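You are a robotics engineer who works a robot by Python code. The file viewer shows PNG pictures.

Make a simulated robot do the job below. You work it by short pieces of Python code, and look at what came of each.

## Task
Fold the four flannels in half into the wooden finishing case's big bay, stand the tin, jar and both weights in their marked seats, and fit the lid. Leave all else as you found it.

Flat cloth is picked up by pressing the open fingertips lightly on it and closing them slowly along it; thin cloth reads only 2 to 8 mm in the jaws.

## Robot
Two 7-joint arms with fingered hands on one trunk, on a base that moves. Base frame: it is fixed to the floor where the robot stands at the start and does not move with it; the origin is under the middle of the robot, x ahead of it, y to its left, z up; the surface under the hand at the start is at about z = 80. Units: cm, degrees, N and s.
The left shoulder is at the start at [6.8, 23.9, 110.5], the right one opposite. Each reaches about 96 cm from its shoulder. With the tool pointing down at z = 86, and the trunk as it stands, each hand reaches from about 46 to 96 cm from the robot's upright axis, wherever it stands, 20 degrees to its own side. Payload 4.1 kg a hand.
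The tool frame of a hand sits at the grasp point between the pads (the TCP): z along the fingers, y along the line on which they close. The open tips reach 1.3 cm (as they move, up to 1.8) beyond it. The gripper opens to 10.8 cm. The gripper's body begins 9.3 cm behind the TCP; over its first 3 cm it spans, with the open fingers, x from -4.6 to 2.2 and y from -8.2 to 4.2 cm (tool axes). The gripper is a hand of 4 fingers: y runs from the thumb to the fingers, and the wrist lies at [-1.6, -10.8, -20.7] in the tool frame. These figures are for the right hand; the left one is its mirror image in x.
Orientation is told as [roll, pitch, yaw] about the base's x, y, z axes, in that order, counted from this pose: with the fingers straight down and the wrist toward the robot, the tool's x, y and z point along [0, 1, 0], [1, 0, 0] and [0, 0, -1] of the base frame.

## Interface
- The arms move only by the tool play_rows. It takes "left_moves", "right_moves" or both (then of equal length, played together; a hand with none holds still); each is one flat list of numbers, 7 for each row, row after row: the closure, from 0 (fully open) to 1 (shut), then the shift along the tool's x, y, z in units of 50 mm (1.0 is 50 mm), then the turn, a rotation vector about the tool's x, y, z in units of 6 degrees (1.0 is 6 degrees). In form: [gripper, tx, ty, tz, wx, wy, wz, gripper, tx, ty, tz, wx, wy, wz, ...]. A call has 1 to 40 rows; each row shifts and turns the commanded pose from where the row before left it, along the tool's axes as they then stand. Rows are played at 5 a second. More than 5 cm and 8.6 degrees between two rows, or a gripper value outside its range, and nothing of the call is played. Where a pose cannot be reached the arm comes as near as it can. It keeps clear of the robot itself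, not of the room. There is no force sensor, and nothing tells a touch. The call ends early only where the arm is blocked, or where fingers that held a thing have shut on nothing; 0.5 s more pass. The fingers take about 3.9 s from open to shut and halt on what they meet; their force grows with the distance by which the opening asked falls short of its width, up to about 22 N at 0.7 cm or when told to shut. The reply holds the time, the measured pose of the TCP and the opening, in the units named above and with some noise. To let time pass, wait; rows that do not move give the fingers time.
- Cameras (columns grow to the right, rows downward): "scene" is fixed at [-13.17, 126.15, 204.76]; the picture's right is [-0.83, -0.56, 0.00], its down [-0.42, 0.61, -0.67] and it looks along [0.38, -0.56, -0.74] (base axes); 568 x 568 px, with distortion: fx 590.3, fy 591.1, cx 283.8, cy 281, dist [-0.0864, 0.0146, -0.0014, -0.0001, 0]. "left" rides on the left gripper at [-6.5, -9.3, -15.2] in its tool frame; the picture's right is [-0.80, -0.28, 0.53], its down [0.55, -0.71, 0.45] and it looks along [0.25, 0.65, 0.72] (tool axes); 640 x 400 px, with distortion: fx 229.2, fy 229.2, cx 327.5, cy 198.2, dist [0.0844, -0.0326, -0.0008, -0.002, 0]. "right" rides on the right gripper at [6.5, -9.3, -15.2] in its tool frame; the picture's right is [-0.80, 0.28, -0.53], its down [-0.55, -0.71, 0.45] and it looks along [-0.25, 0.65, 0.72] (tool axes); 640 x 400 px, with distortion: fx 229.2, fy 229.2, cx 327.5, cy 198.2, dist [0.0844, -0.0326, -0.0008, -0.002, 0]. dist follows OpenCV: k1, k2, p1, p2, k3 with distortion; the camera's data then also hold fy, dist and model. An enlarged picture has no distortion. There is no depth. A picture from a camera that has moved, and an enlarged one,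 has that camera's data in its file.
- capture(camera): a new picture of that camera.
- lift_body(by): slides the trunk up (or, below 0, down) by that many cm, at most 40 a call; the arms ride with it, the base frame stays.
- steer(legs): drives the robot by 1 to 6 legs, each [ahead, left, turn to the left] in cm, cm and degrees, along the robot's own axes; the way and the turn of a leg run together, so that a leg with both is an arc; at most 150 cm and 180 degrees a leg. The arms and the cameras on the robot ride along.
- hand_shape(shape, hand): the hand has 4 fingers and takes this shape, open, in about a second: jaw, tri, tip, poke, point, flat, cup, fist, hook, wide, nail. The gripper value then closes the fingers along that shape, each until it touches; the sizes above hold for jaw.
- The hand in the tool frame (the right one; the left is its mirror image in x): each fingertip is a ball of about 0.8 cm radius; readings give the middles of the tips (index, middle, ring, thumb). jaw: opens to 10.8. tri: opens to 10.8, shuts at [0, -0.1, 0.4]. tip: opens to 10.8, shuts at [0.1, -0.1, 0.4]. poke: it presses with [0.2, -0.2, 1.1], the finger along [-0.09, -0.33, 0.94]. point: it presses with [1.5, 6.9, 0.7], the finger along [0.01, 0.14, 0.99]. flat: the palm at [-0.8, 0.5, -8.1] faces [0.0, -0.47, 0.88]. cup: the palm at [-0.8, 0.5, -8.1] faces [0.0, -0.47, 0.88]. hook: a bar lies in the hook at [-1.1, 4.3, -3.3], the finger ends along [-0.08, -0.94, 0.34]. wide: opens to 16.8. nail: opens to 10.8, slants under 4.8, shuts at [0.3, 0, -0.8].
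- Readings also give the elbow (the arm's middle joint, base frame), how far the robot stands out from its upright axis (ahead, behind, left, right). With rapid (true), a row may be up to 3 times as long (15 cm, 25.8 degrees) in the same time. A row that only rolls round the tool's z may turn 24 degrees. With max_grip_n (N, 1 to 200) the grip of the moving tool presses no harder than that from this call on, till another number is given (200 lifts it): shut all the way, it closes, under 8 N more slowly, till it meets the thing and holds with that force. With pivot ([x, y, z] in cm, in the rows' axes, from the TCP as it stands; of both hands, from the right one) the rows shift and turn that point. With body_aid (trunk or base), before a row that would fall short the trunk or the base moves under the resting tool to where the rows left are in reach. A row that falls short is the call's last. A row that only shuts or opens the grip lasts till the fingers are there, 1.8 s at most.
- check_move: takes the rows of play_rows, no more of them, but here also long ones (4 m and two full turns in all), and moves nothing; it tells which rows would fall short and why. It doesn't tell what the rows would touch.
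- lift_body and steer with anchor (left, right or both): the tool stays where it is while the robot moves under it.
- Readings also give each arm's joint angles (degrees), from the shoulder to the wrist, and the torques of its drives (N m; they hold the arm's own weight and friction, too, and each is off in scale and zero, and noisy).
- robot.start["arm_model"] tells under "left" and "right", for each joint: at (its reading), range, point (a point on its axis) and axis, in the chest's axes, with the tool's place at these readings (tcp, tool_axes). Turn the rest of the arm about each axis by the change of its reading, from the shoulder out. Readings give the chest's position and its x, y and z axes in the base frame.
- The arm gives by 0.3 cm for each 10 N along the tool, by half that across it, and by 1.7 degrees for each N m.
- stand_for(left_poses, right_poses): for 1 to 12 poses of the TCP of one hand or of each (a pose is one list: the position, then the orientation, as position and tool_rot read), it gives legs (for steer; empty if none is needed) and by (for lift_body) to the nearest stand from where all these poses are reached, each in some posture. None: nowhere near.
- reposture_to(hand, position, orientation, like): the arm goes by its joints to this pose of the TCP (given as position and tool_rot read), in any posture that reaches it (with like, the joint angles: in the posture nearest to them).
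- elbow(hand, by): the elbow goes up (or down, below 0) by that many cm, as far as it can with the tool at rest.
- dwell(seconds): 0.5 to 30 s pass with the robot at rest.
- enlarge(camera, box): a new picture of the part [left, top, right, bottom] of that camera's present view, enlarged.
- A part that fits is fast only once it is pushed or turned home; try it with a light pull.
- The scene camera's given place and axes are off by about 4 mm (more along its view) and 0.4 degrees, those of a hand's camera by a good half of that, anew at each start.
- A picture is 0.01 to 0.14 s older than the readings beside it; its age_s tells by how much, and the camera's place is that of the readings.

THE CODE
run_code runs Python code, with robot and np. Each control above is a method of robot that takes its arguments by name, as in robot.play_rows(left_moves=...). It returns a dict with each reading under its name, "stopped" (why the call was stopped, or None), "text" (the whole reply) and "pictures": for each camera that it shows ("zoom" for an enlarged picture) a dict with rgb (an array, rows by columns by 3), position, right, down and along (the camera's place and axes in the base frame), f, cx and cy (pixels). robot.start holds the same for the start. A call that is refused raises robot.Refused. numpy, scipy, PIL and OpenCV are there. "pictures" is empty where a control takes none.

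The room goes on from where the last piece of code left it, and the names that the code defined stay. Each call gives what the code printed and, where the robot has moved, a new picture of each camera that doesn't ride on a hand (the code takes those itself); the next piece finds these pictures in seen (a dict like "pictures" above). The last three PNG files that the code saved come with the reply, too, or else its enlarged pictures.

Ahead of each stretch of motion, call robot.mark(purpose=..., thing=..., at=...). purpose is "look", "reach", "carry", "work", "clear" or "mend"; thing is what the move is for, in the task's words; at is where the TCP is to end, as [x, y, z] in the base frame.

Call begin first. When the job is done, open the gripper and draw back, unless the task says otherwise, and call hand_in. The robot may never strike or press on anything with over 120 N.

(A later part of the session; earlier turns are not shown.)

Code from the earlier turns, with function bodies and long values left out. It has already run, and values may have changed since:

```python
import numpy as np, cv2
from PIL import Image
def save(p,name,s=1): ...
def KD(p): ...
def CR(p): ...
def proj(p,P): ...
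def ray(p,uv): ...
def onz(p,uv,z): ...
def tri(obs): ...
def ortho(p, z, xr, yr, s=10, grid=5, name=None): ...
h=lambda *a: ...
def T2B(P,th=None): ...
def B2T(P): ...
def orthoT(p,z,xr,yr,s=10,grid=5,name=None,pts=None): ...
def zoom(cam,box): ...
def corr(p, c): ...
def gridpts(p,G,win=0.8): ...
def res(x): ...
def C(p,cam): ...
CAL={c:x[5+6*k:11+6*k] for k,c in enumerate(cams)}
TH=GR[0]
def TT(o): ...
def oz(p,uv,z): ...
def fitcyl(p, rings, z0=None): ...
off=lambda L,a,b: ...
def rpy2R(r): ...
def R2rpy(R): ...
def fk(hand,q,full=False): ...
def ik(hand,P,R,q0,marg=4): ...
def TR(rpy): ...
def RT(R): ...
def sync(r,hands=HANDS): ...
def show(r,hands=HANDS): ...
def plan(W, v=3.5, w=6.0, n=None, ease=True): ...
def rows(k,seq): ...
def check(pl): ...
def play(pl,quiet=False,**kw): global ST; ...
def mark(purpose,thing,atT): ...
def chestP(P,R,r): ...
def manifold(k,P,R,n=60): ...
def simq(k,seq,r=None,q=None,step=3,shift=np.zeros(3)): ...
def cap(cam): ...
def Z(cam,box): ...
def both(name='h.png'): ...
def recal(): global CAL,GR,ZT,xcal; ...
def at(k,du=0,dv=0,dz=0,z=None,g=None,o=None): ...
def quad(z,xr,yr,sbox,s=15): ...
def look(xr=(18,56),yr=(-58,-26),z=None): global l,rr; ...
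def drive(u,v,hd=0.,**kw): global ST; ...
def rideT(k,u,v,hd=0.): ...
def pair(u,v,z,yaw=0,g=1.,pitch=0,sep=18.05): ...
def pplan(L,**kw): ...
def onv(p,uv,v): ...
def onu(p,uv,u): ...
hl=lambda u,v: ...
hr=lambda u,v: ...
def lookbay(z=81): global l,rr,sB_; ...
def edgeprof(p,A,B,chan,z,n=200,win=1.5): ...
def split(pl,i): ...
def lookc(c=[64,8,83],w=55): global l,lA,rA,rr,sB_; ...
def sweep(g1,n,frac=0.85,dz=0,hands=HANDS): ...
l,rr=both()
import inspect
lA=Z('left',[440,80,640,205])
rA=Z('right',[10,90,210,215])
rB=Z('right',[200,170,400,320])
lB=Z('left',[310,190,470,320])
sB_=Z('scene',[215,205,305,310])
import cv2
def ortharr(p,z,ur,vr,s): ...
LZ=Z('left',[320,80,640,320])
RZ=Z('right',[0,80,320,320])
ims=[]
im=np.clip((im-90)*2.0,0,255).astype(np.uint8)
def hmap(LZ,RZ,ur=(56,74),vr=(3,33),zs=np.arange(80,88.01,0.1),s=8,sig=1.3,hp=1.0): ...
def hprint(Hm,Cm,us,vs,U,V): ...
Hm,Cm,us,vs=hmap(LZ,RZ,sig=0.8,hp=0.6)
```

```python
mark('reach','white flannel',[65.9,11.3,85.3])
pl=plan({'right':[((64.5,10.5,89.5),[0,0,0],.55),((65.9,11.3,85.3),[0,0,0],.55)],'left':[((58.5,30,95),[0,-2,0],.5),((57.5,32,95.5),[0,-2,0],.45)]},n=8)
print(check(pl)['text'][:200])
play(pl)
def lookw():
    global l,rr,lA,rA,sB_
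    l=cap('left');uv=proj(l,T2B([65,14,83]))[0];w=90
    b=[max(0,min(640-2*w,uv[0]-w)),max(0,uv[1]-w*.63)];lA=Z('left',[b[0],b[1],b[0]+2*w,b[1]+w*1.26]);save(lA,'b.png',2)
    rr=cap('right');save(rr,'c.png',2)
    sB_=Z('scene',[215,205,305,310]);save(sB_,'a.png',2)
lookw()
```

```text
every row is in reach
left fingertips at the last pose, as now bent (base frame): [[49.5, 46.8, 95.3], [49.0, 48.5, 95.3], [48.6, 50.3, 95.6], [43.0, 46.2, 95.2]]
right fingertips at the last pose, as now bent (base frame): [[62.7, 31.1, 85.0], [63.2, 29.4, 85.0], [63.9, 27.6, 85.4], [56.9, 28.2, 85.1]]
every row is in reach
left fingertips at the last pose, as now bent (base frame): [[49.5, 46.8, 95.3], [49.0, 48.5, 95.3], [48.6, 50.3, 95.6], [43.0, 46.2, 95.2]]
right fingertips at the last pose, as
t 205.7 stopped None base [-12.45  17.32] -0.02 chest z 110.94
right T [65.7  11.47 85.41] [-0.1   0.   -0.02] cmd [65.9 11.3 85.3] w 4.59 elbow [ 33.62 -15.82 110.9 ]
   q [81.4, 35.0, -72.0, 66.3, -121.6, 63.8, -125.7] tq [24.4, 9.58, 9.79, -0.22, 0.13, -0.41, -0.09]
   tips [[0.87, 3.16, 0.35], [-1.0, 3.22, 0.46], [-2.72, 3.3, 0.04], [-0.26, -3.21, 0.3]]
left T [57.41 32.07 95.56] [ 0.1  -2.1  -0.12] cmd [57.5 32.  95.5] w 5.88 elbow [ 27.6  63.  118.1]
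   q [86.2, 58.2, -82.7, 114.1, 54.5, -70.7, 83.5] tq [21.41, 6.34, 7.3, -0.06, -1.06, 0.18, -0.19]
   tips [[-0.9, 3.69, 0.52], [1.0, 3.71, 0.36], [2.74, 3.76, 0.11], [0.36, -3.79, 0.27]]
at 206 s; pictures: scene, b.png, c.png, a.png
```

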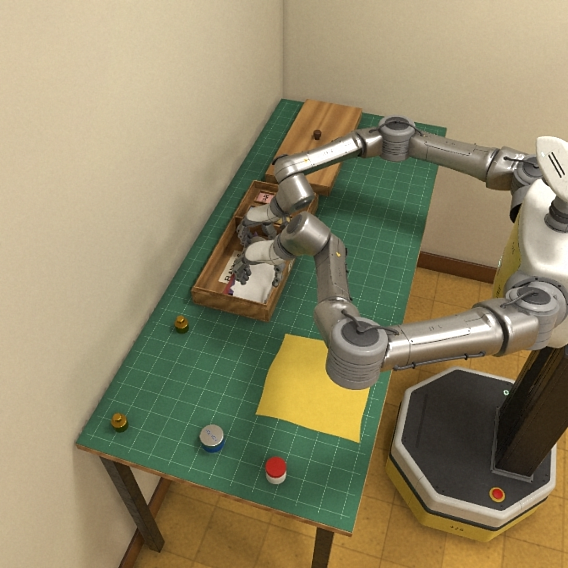

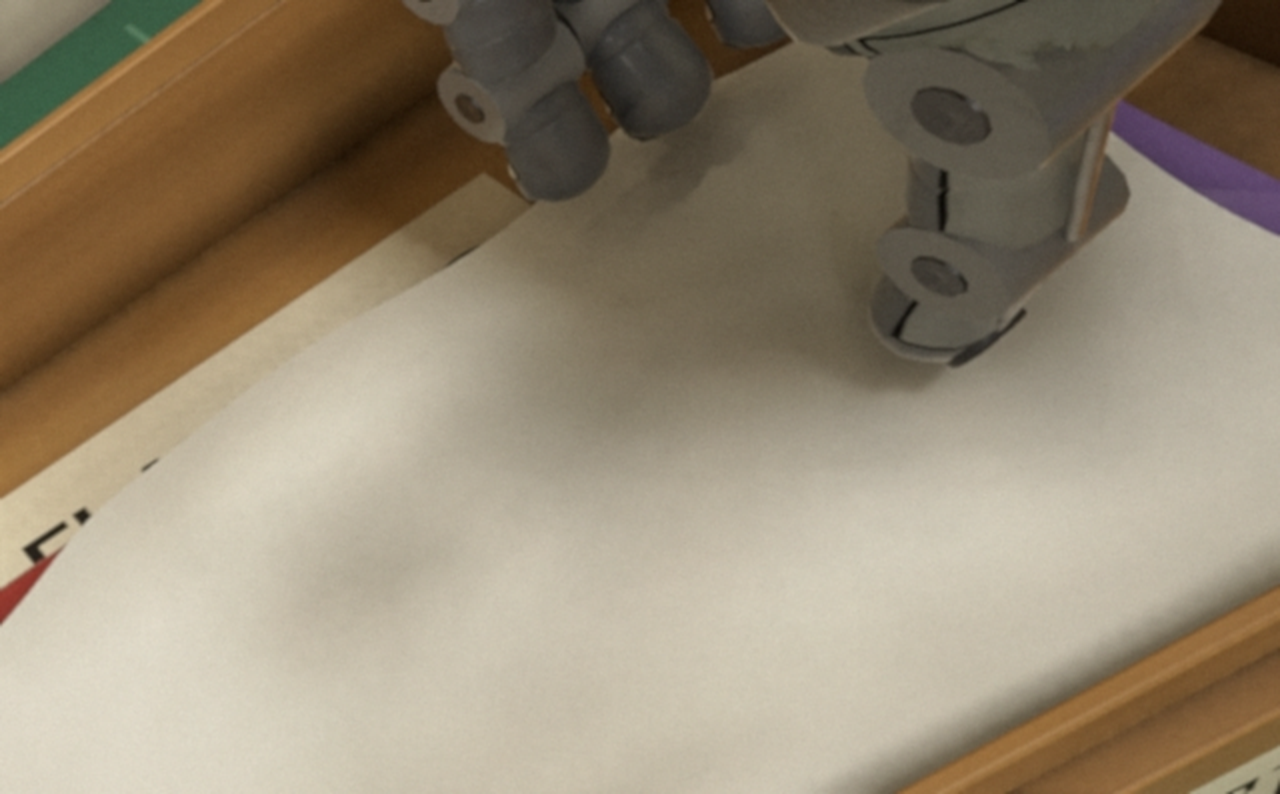

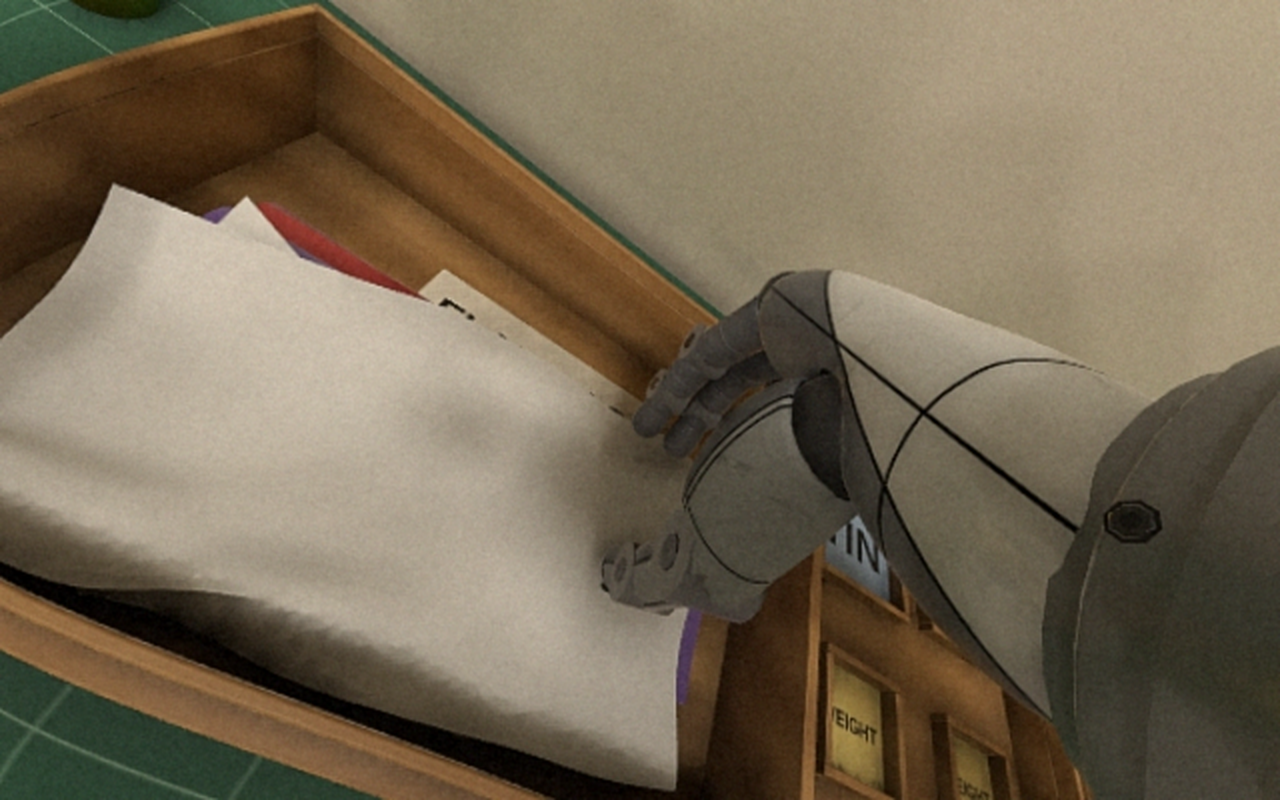

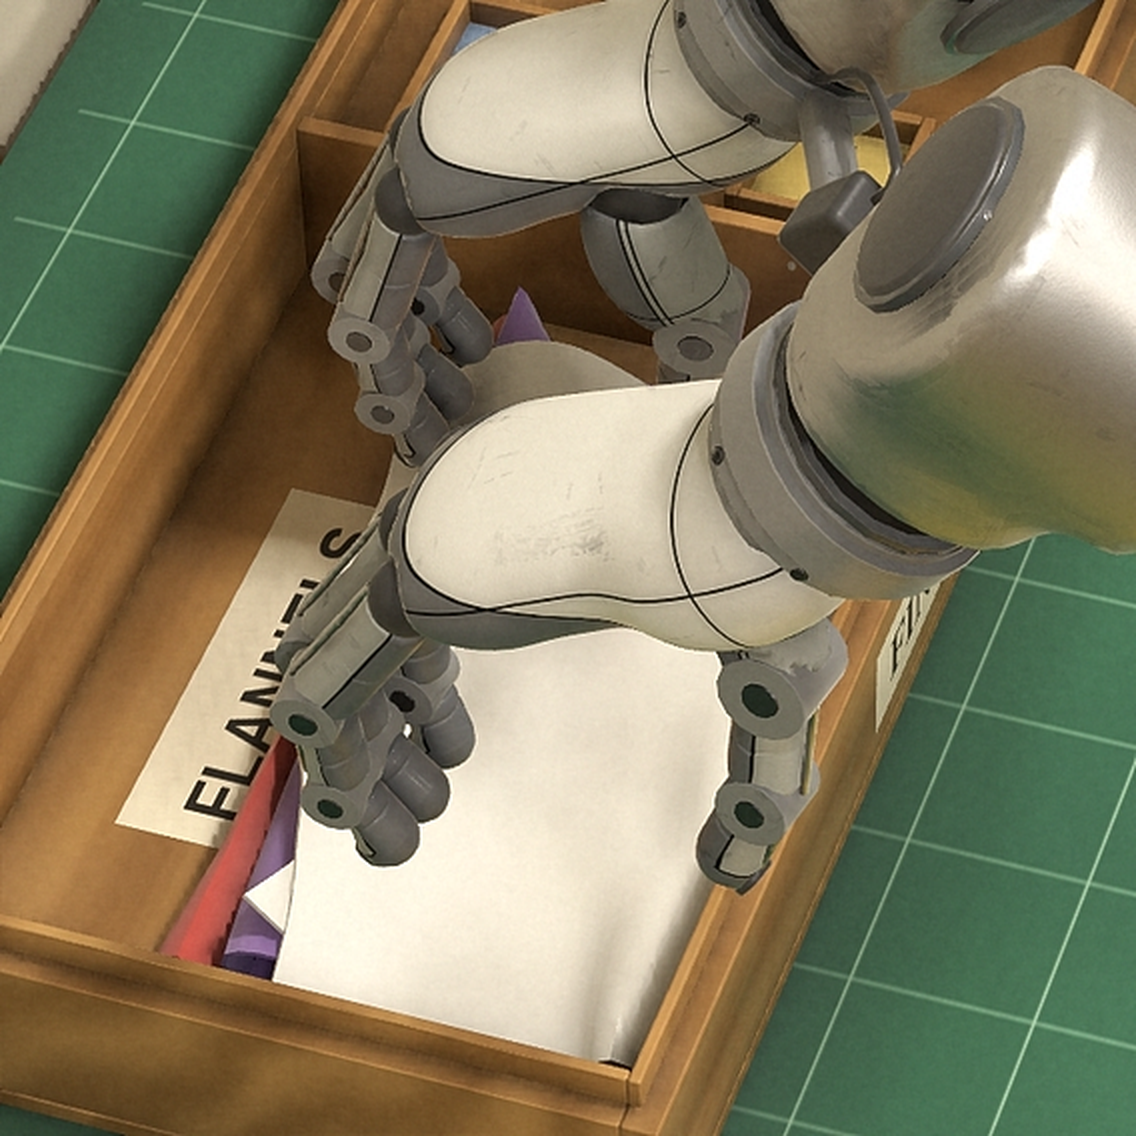

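```python
def orthW(name='o.png',z=83.5):
    global LZ,RZ
    LZ=Z('left',[320,60,640,330]);RZ=Z('right',[0,60,360,400])
    ims=[]
    for p in (LZ,RZ):
        orthoT(p,z,(55,75),(1,35),18,5,'/tmp/t.bmp');ims.append(np.array(Image.open('/tmp/t.bmp')))
    return np.hstack(ims)
o0=orthW()
mark('work','white flannel',[65.0,9.9,84.7])
pl=plan({'right':[((65.8,11.2,84.8),[0,0,0],.55),((65.0,9.9,84.7),[0,0,0],.55)]},n=6)
play(pl)
o1=orthW()
Image.fromarray(np.vstack([o0,o1])).save('o.png')
sB_=Z('scene',[215,205,305,310]);save(sB_,'a.png',2)
```

```text
t 207.3 stopped None base [-12.45  17.32] -0.02 chest z 110.94
right T [64.81 10.03 84.78] [-0.1  -0.1  -0.02] cmd [65.   9.9 84.7] w 4.59 elbow [ 33.14 -17.45 110.8 ]
   q [80.4, 37.4, -72.4, 69.8, -122.1, 63.6, -124.5] tq [24.24, 9.51, 9.39, -1.0, 0.31, -0.25, -0.21]
   tips [[0.87, 3.16, 0.35], [-1.0, 3.22, 0.46], [-2.72, 3.3, 0.04], [-0.26, -3.21, 0.3]]
at 207 s; pictures: scene, o.png, a.png
```

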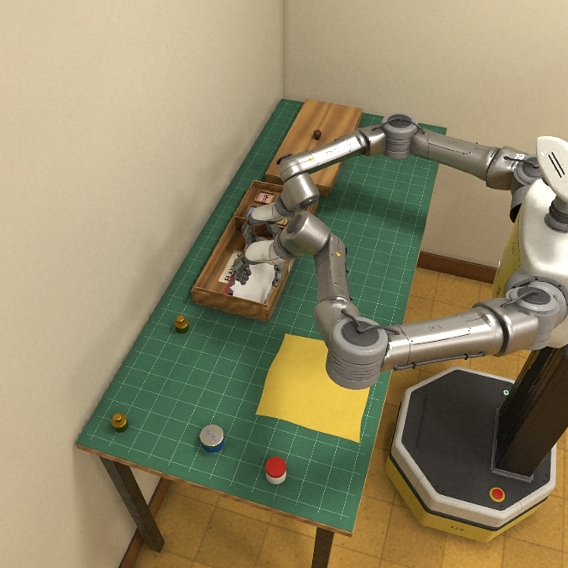

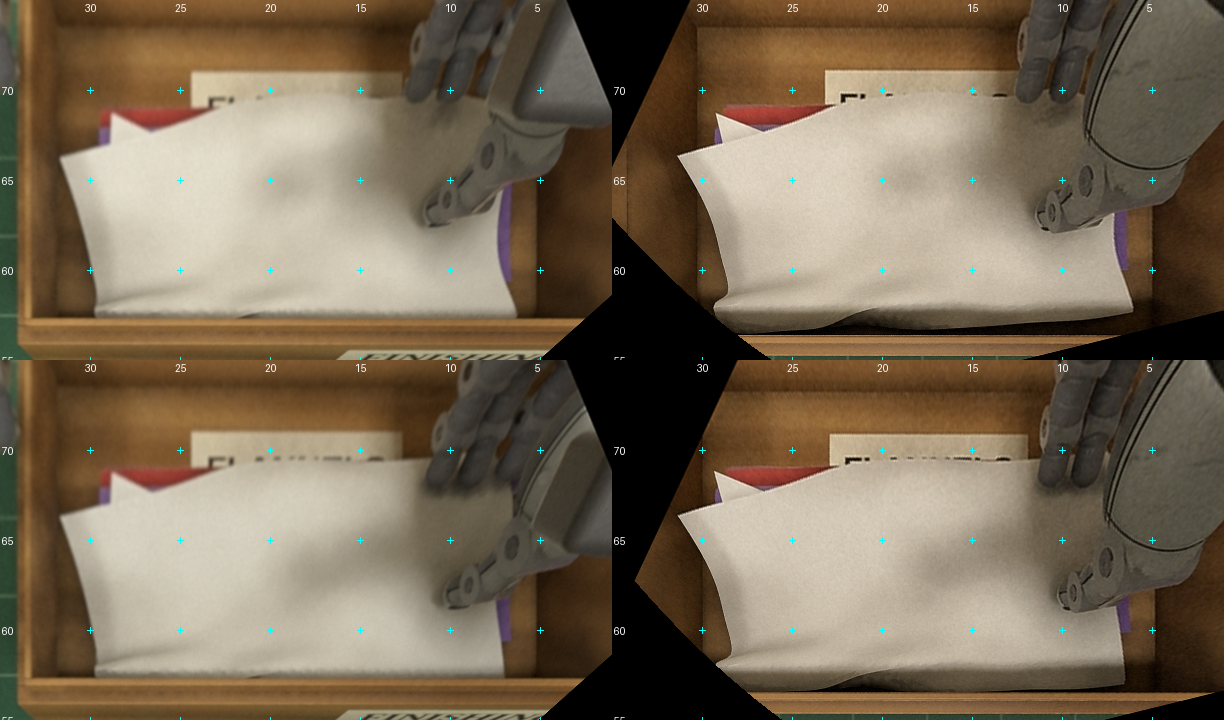

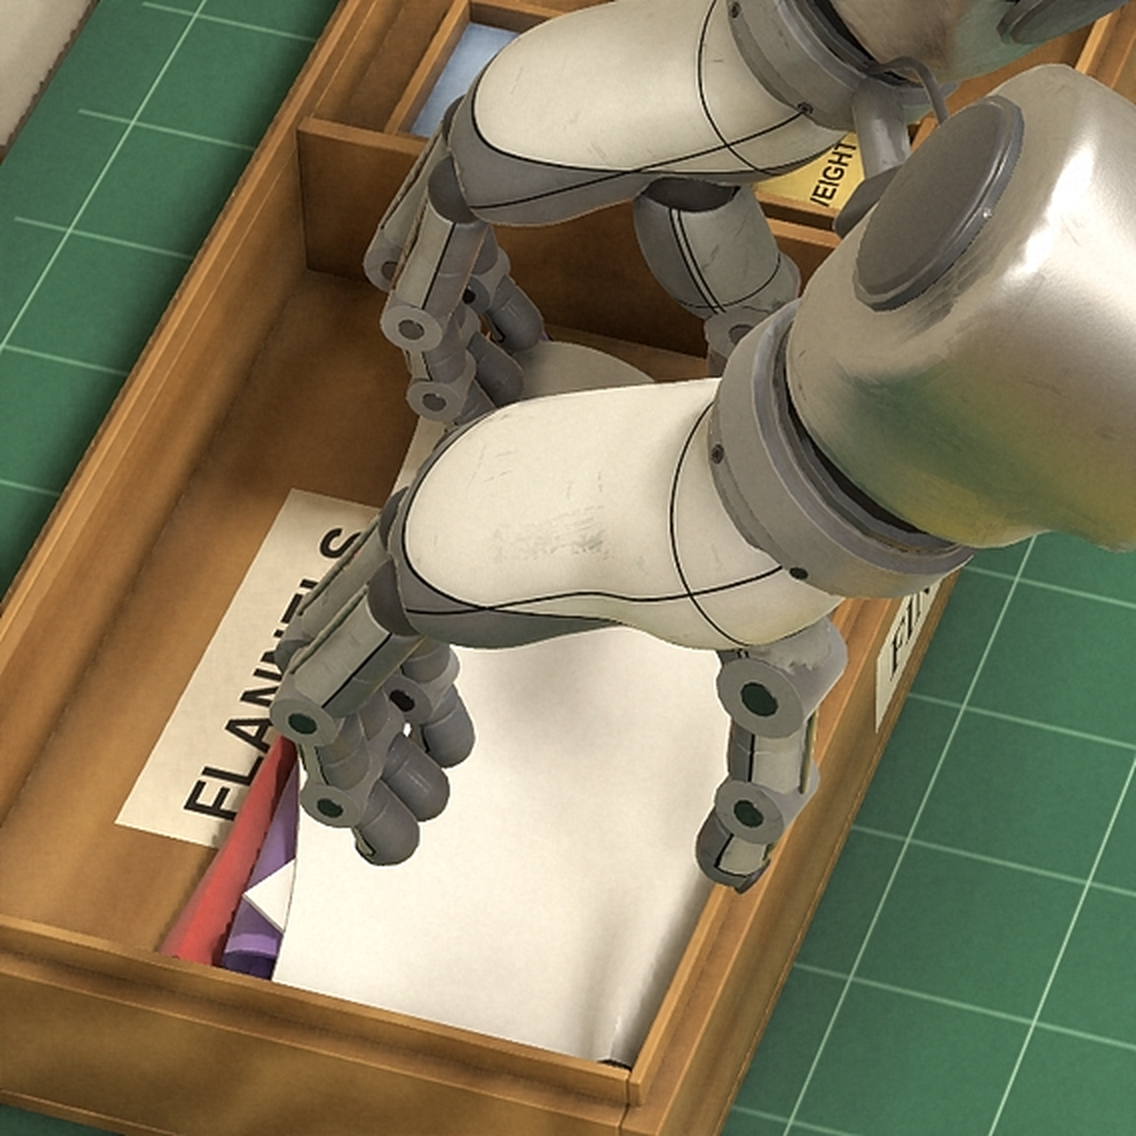

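```python
lA=Z('left',[380,130,560,243]);save(lA,'a.png',2)
rA=Z('right',[100,80,330,224]);save(rA,'b.png',2)
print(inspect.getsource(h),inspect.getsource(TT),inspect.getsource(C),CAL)
```

```text
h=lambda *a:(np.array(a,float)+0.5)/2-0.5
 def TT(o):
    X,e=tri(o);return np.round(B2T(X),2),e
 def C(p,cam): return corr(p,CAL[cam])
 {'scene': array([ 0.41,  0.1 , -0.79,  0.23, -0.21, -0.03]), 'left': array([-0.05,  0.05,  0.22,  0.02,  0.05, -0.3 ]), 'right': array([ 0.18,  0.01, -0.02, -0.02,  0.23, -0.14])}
at 207 s; pictures: a.png, b.png
```

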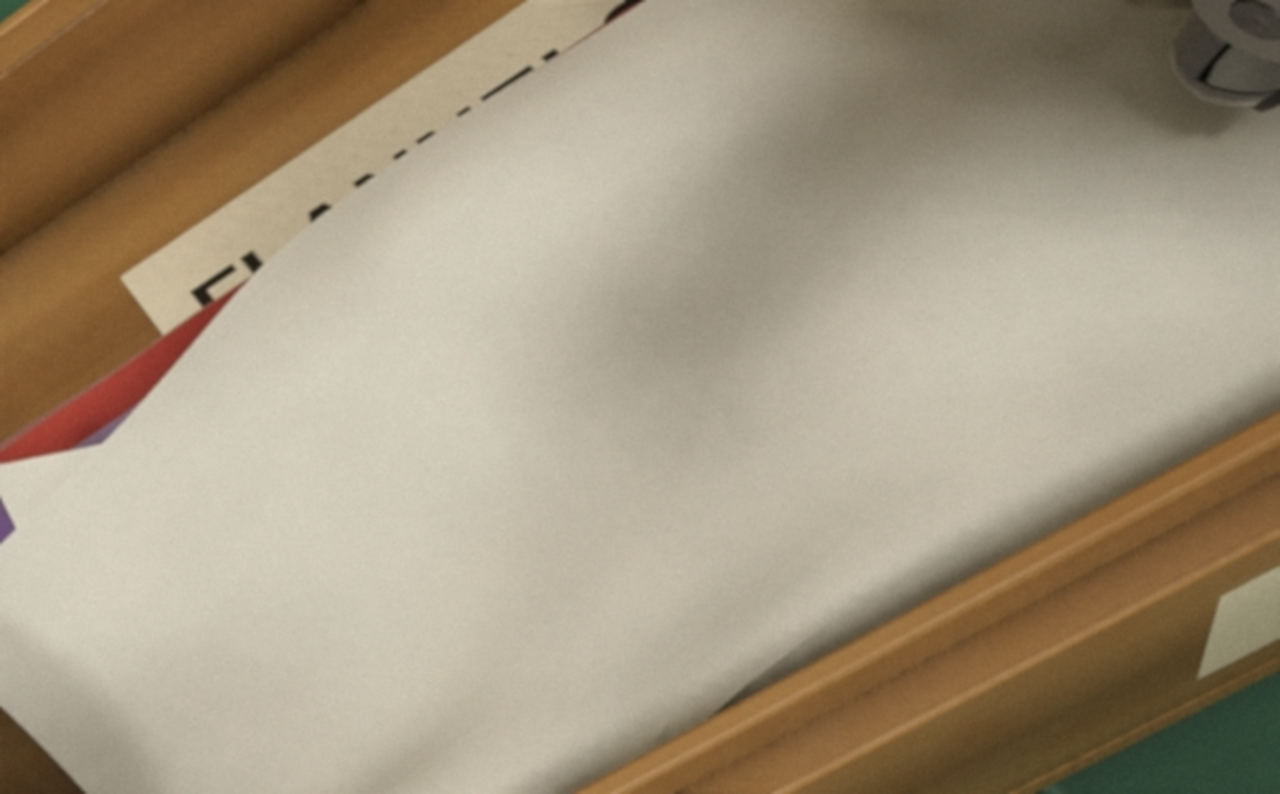

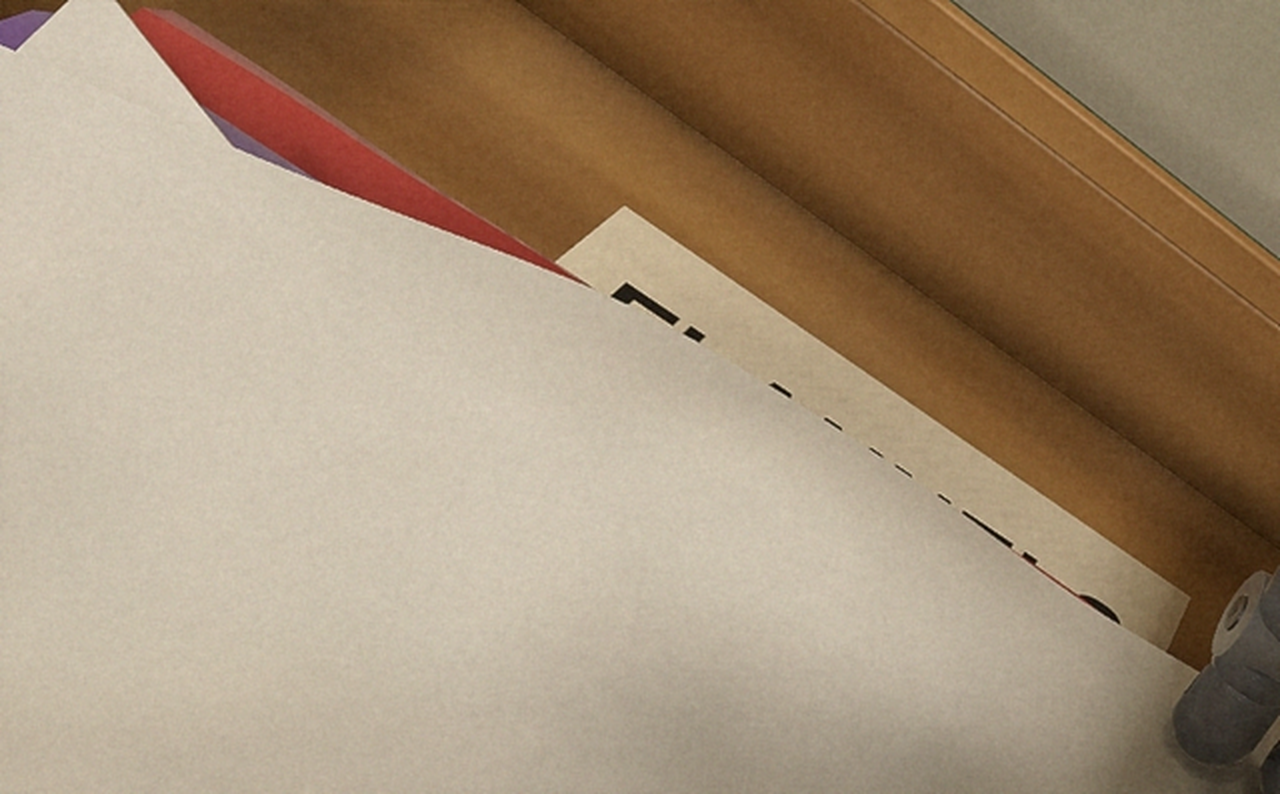

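```python
print(TT([(lA,h(121,277)),(rA,h(625,206))]), TT([(lA,h(121,277)),(sB_,h(116,823))]),TT([(rA,h(625,206)),(sB_,h(116,823))]))
print(TT([(rA,h(1190,599)),(sB_,h(291,489))]))
lB=Z('left',[320,150,440,290]);save(lB,'a.png',2)
rB=Z('right',[0,60,180,230]);save(rB,'b.png',2)
```

```text
(array([73.86, 24.18, 80.24]), [0.05, 0.05]) (array([73.59, 24.2 , 80.44]), [0.02, 0.02]) (array([73.67, 24.13, 80.4 ]), [0.08, 0.08])
(array([73.72, 11.06, 80.3 ]), [0.06, 0.06])
at 207 s; pictures: a.png, b.png
```

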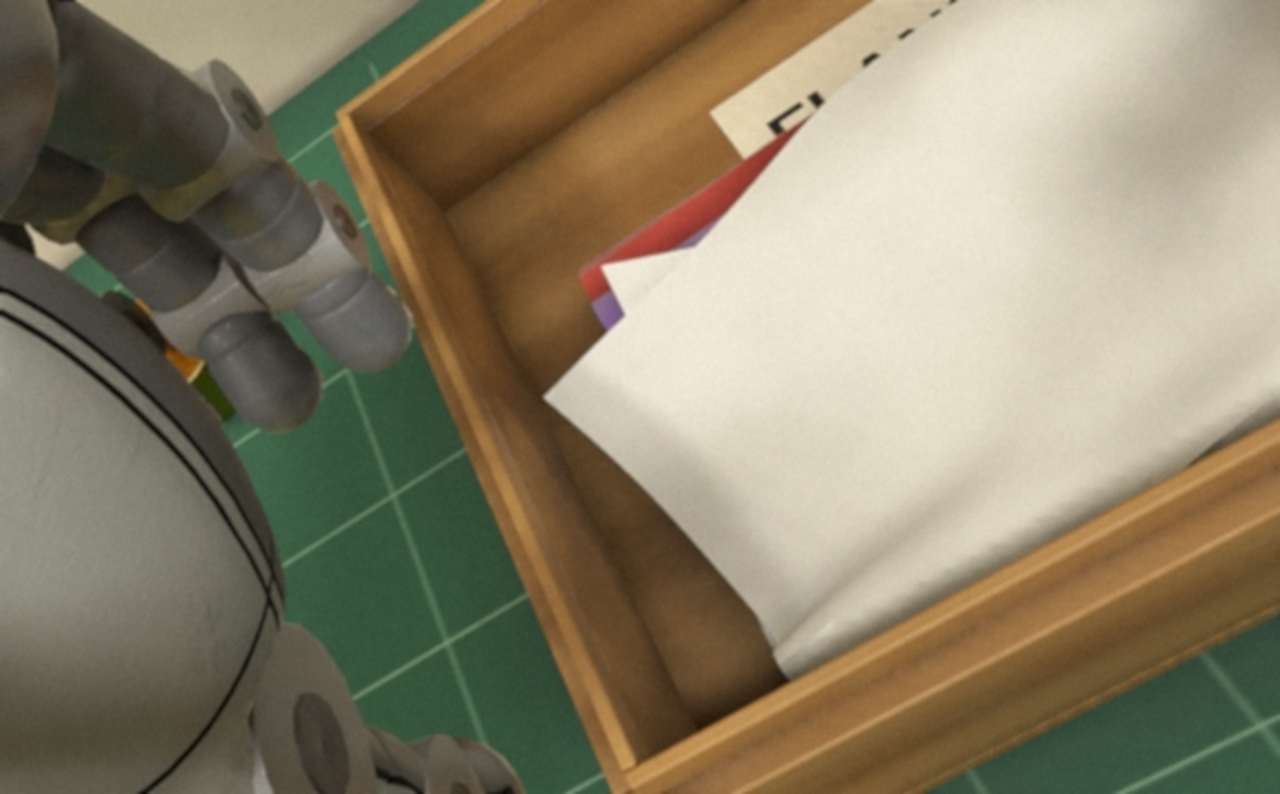

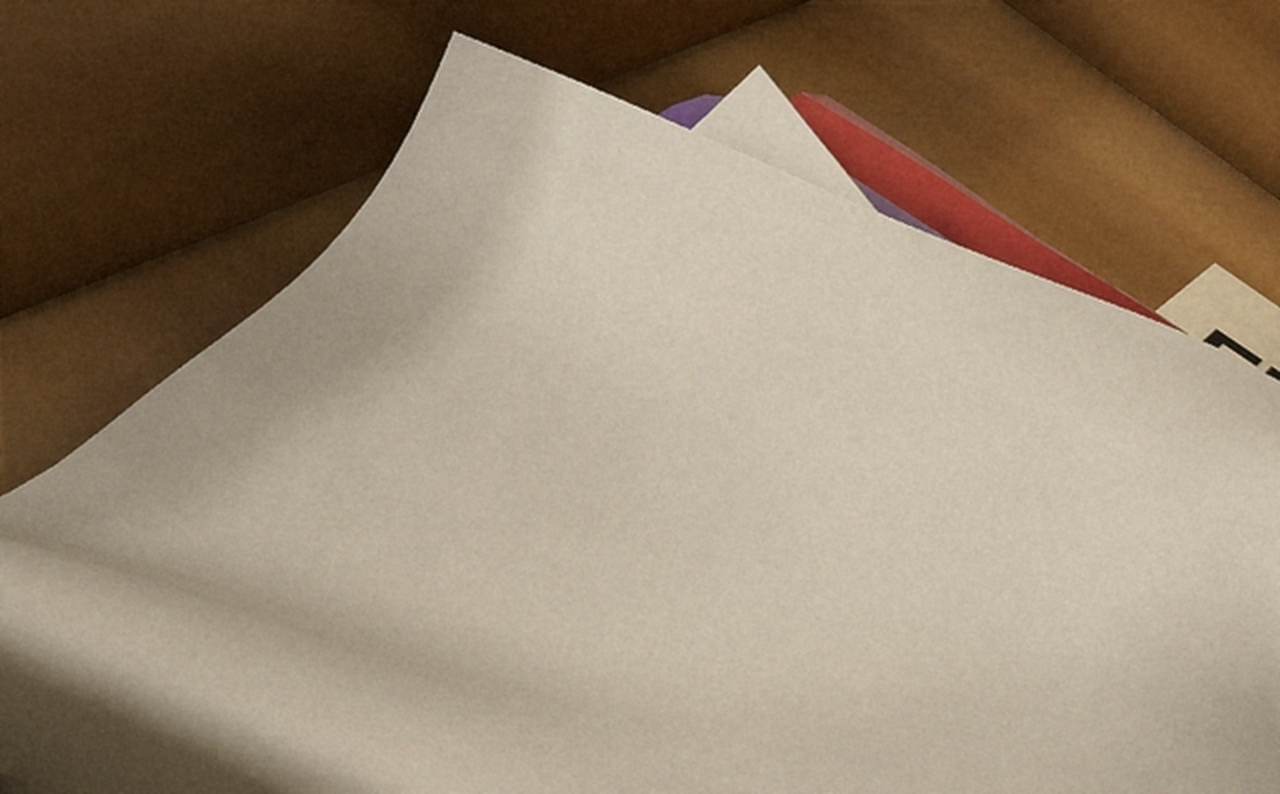

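```python
def edge3(pa,A,pb,B):
    B=np.array(B,float);t=np.r_[0,np.cumsum(np.linalg.norm(np.diff(B,axis=0),axis=1))];tt=np.linspace(0,t[-1],150)
    BB=np.c_[np.interp(tt,t,B[:,0]),np.interp(tt,t,B[:,1])]
    for a in A:
        rs=[TT([(pa,h(*a)),(pb,h(*b))]) for b in BB];i=np.argmin([r[1][0] for r in rs]);print(a,rs[i])
edge3(rB,[(455,32),(405,135),(345,230),(290,286),(180,368),(60,463),(0,497)],lB,[(544,397),(600,443),(650,495),(700,553),(755,610),(775,650)])
print(TT([(rB,h(759,66)),(lB,h(602,265))]))
```

```text
(455, 32) (array([66.62, 31.73, 83.05]), [0.04, 0.04])
(405, 135) (array([65.25, 31.21, 82.39]), [0.01, 0.01])
(345, 230) (array([63.93, 30.86, 81.74]), [0.01, 0.01])
(290, 286) (array([62.98, 30.66, 81.49]), [0.0, 0.0])
(180, 368) (array([61.44, 30.33, 81.43]), [0.01, 0.01])
(60, 463) (array([59.88, 29.93, 81.4 ]), [0.0, 0.0])
(0, 497) (array([59.33, 29.95, 81.31]), [0.01, 0.01])
(array([68.11, 28.64, 84.35]), [0.03, 0.03])
at 207 s; pictures: none, as the robot has not moved
```

```python
mark('reach','white flannel',[66.3,26.7,82.95])
pl=plan({'right':[((65.0,9.9,87.5),[0,0,0],.5),((63,7.5,92),[0,-1,0],.45),((62,7.5,93),[0,-1,0],.42),((62,7.5,93.2),[0,-1,0],.4)],
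 'left':[((60.5,30,94),[0,-1,0],.35),((65.5,27.2,90),[0,0,0],.2),((66.3,26.7,86),[0,0,0],.12),((66.3,26.7,82.95),[0,0,0],.12)]},n=13)
print(check(pl)['text'][:30])
play(pl)
def lookL():
    global lB,rB,sB_
    lB=Z('left',[290,190,470,320]);save(lB,'a.png',2)
    rB=Z('right',[20,90,220,215]);save(rB,'b.png',2)
    sB_=Z('scene',[215,240,295,320])
    Image.fromarray(orthW()).save('o.png')
lookL()
```

```text
every row is in reach
left fingertips at the last pose, as now bent (base frame): [[59.9, 44.3, 82.5], [59.4, 46.1, 82.6], [59.0, 47.9, 82.9], [52.3, 43.4, 82.7]]
right fingertips at the last pose, as now bent (base frame): [[60.0, 26.4, 93.0], [60.5, 24.6, 93.0], [61.2, 22.9, 93.4], [54.2, 23.4, 92.9]]
every row is in reach
left fin
t 210.4 stopped None base [-12.45  17.32] -0.02 chest z 110.52
right T [61.84  7.62 93.32] [-0.   -1.2  -0.02] cmd [62.   7.5 93.2] w 6.5 elbow [ 31.53 -21.57 115.5 ]
   q [85.5, 46.0, -70.3, 80.7, -117.5, 70.2, -123.2] tq [23.45, 9.55, 10.84, -2.6, 0.15, -0.46, -0.18]
   tips [[0.87, 4.0, 0.45], [-1.02, 4.01, 0.45], [-2.79, 4.02, -0.01], [-0.45, -4.01, 0.36]]
left T [66.23 26.69 83.02] [-0.1  -0.2  -0.12] cmd [66.3  26.7  82.95] w 9.63 elbow [ 32.76  53.89 110.  ]
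   q [80.3, 39.9, -87.6, 87.2, 50.1, -60.0, 79.3] tq [24.7, 7.72, 6.99, 0.6, -1.07, 0.21, -0.12]
   tips [[-0.9, 5.56, 0.45], [0.9, 5.49, 0.42], [2.81, 5.62, 0.13], [0.67, -5.5, 0.35]]
at 210 s; pictures: scene, a.png, b.png, o.png
```

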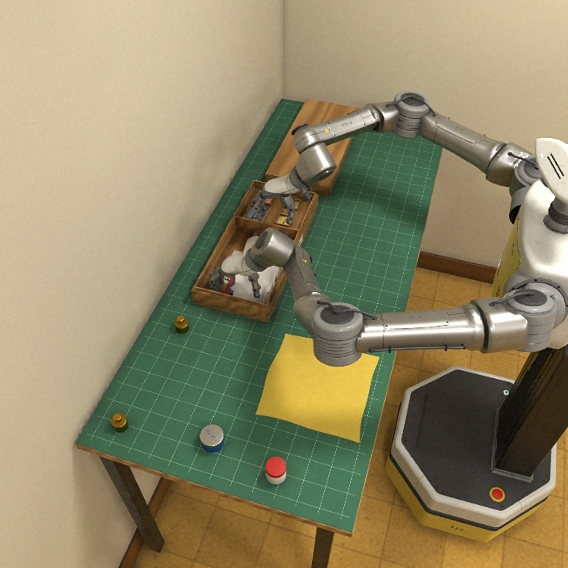

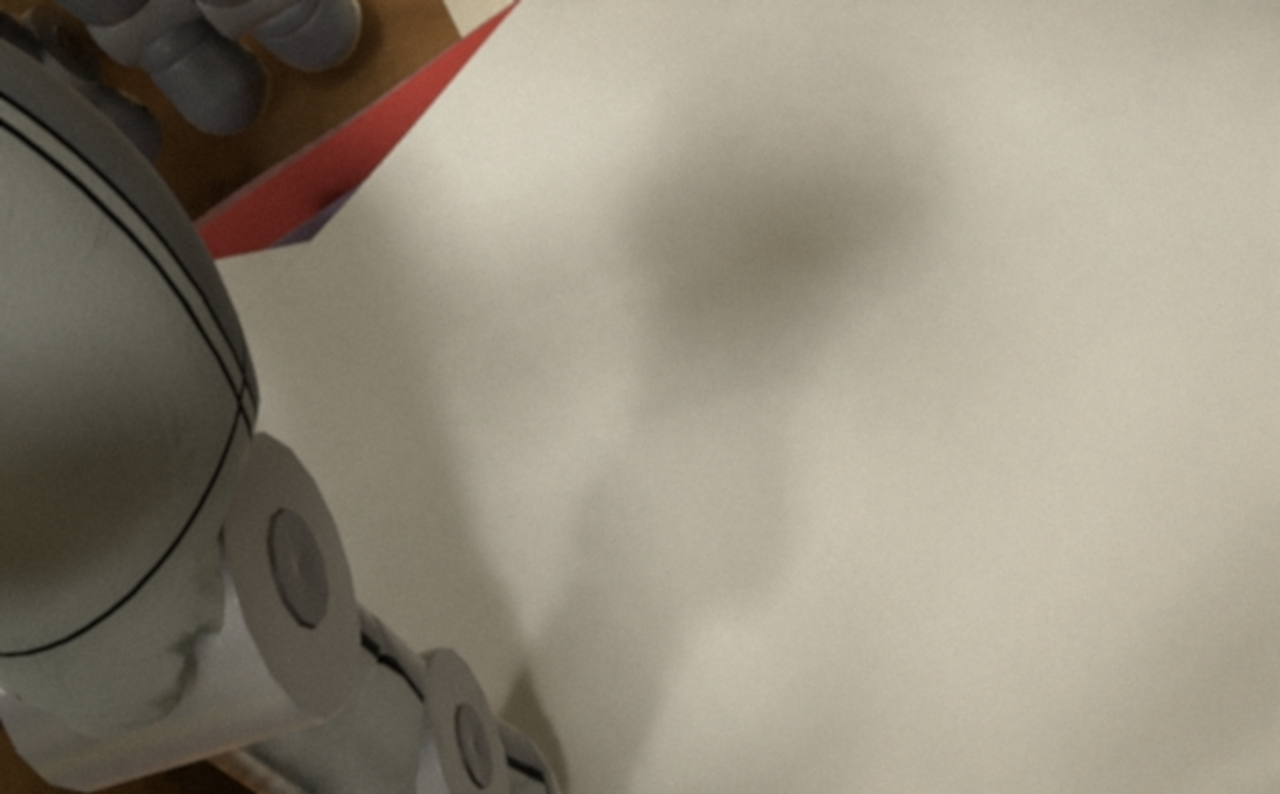

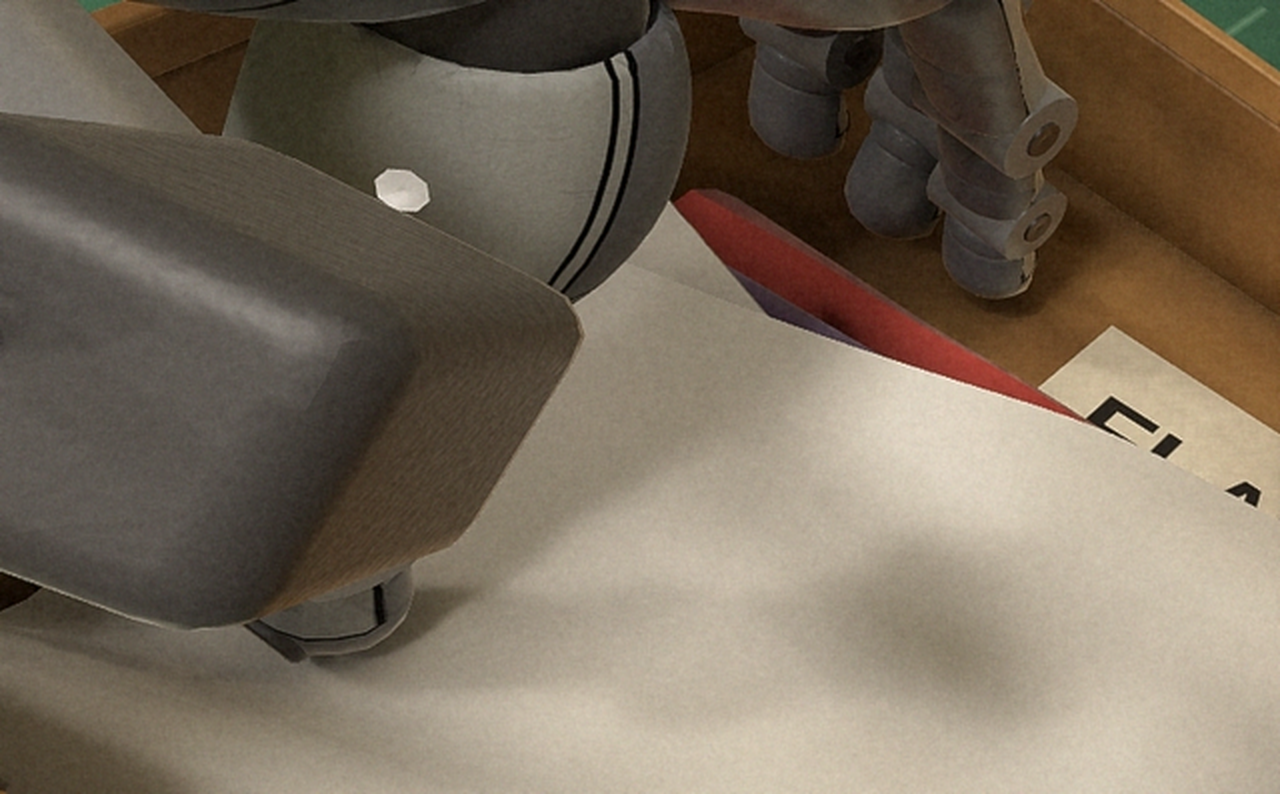

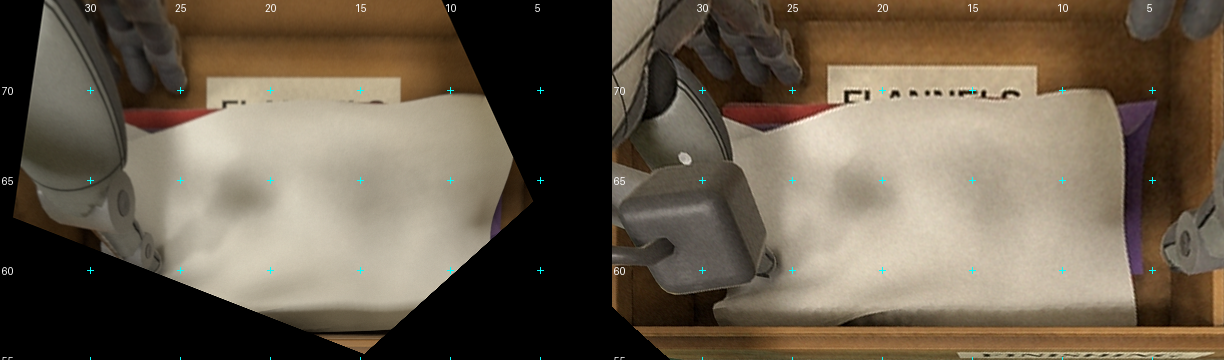

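```python
mark('work','white flannel',[67.9,26.2,82.8])
pl=plan({'left':[((66.35,26.7,82.7),[0,0,0],.12),((67.9,26.2,82.8),[0,0,0],.12)]},n=7)
play(pl)
lookL()
```

```text
t 212.3 stopped None base [-12.45  17.32] -0.02 chest z 110.51
left T [67.84 26.14 82.87] [-0.1  -0.1  -0.22] cmd [67.9 26.2 82.8] w 9.63 elbow [ 33.16  52.42 109.7 ]
   q [80.6, 37.5, -87.4, 82.4, 51.5, -58.8, 76.8] tq [25.0, 7.27, 6.76, 0.34, -0.95, 0.3, -0.2]
   tips [[-0.9, 5.56, 0.45], [0.9, 5.49, 0.42], [2.81, 5.62, 0.13], [0.67, -5.5, 0.35]]
at 212 s; pictures: scene, a.png, b.png, o.png
```

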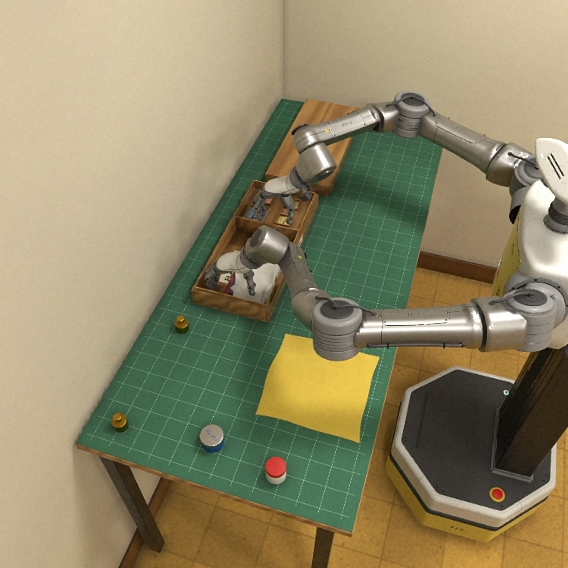

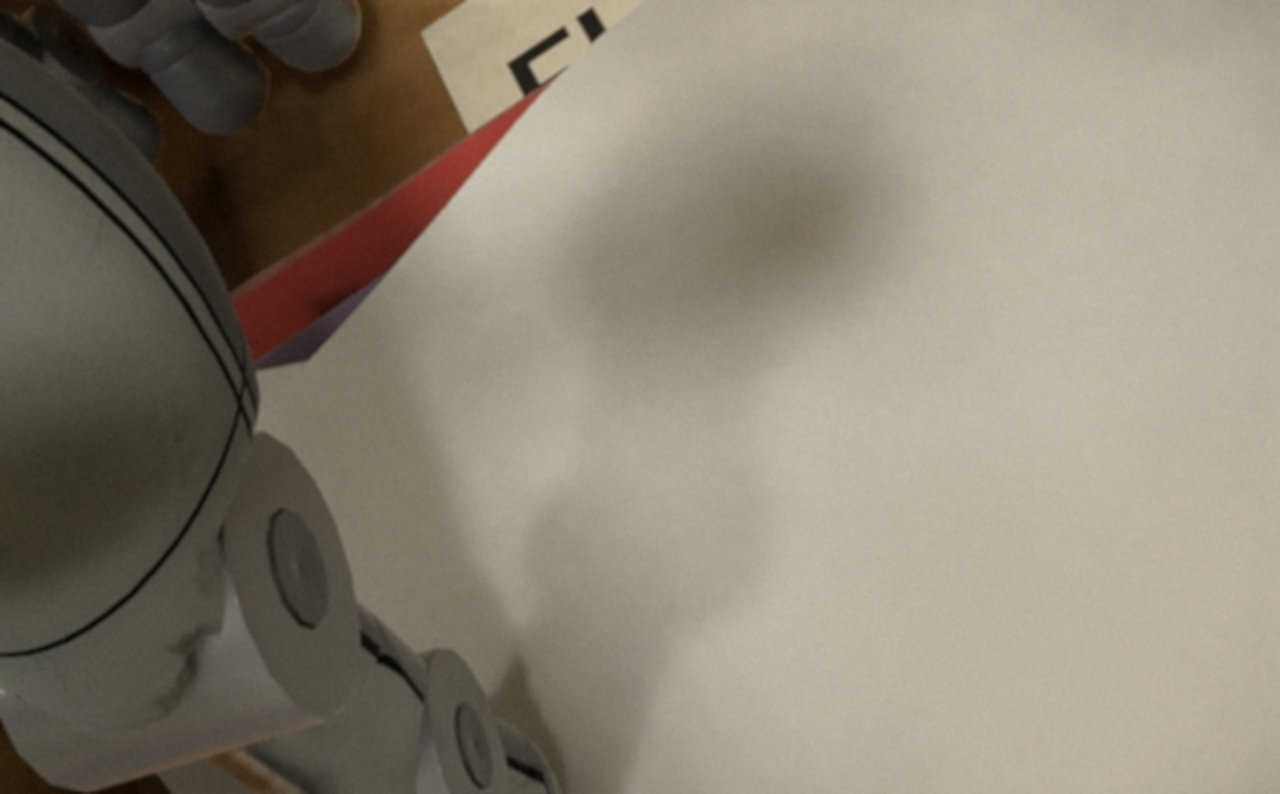

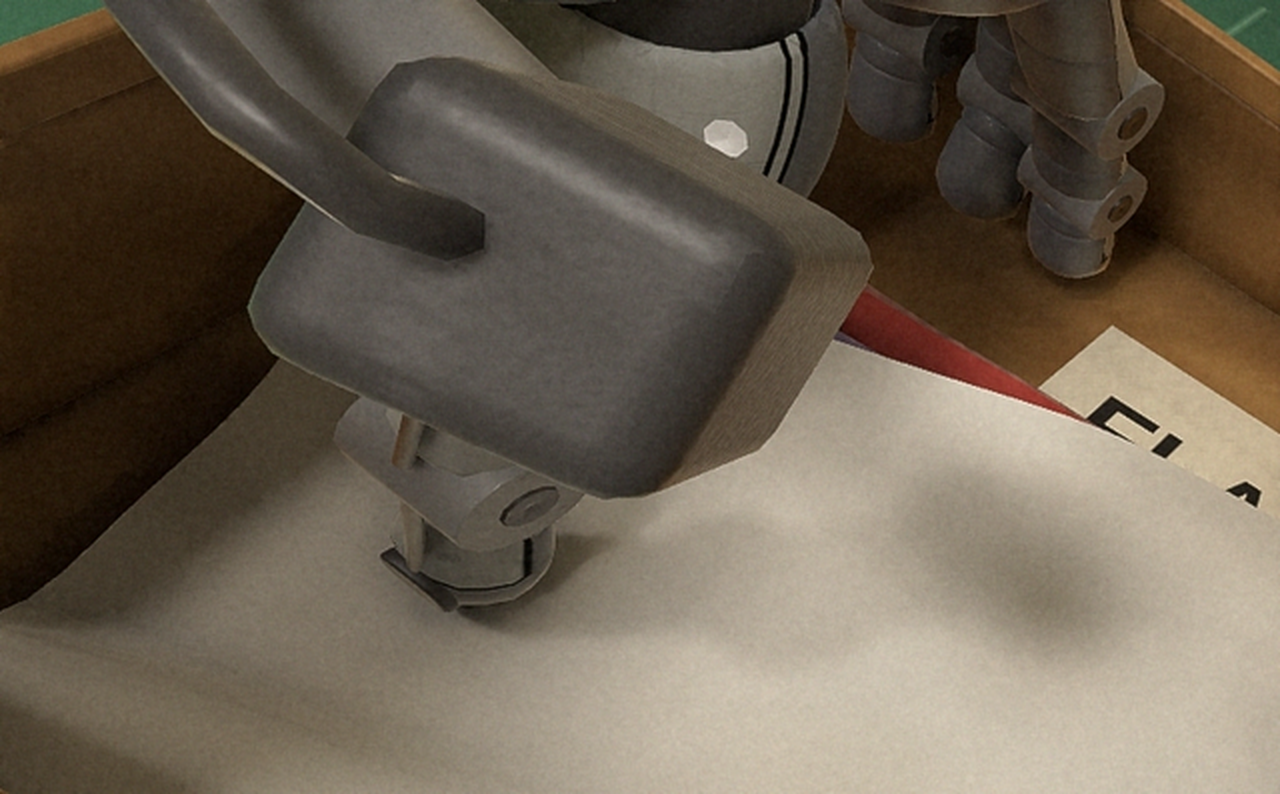

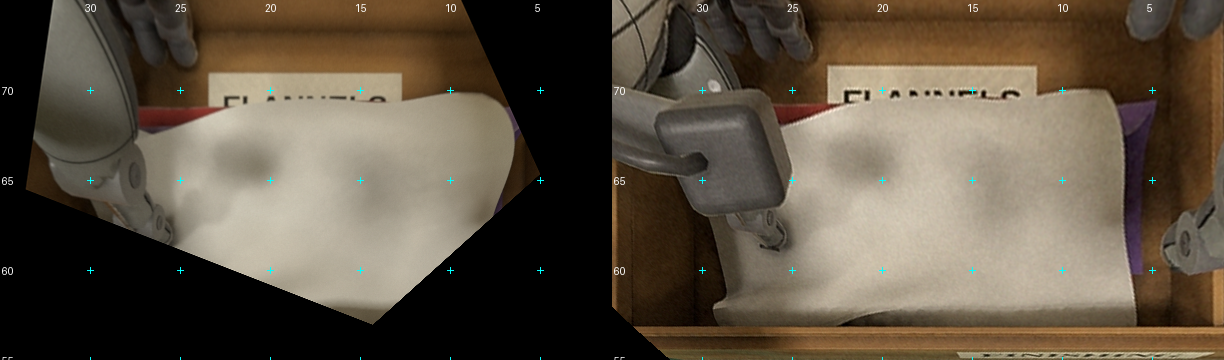

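```python
mark('work','white flannel',[68.7,26.0,82.45])
play(plan({'left':[((67.9,26.2,82.35),[0,0,0],.12)]},n=2,ease=False),quiet=True)
pl=plan({'left':[((68.7,25.9,82.45),[0,0,0],.27)]},n=6,ease=False)
play(pl)
lookL()
```

```text
t 214.9 stopped None base [-12.44  17.31] -0.02 chest z 110.51
left T [68.64 25.9  82.54] [-0.1  -0.1  -0.12] cmd [68.7  25.9  82.45] w 7.7 elbow [ 33.45  51.61 109.3 ]
   q [80.5, 36.2, -87.2, 79.8, 51.9, -58.1, 75.6] tq [25.02, 7.09, 6.64, 0.27, -0.98, 0.29, -0.18]
   tips [[-0.76, 4.61, 0.47], [1.04, 4.6, 0.46], [2.7, 4.7, -0.02], [0.47, -4.72, 0.37]]
at 215 s; pictures: scene, a.png, b.png, o.png
```

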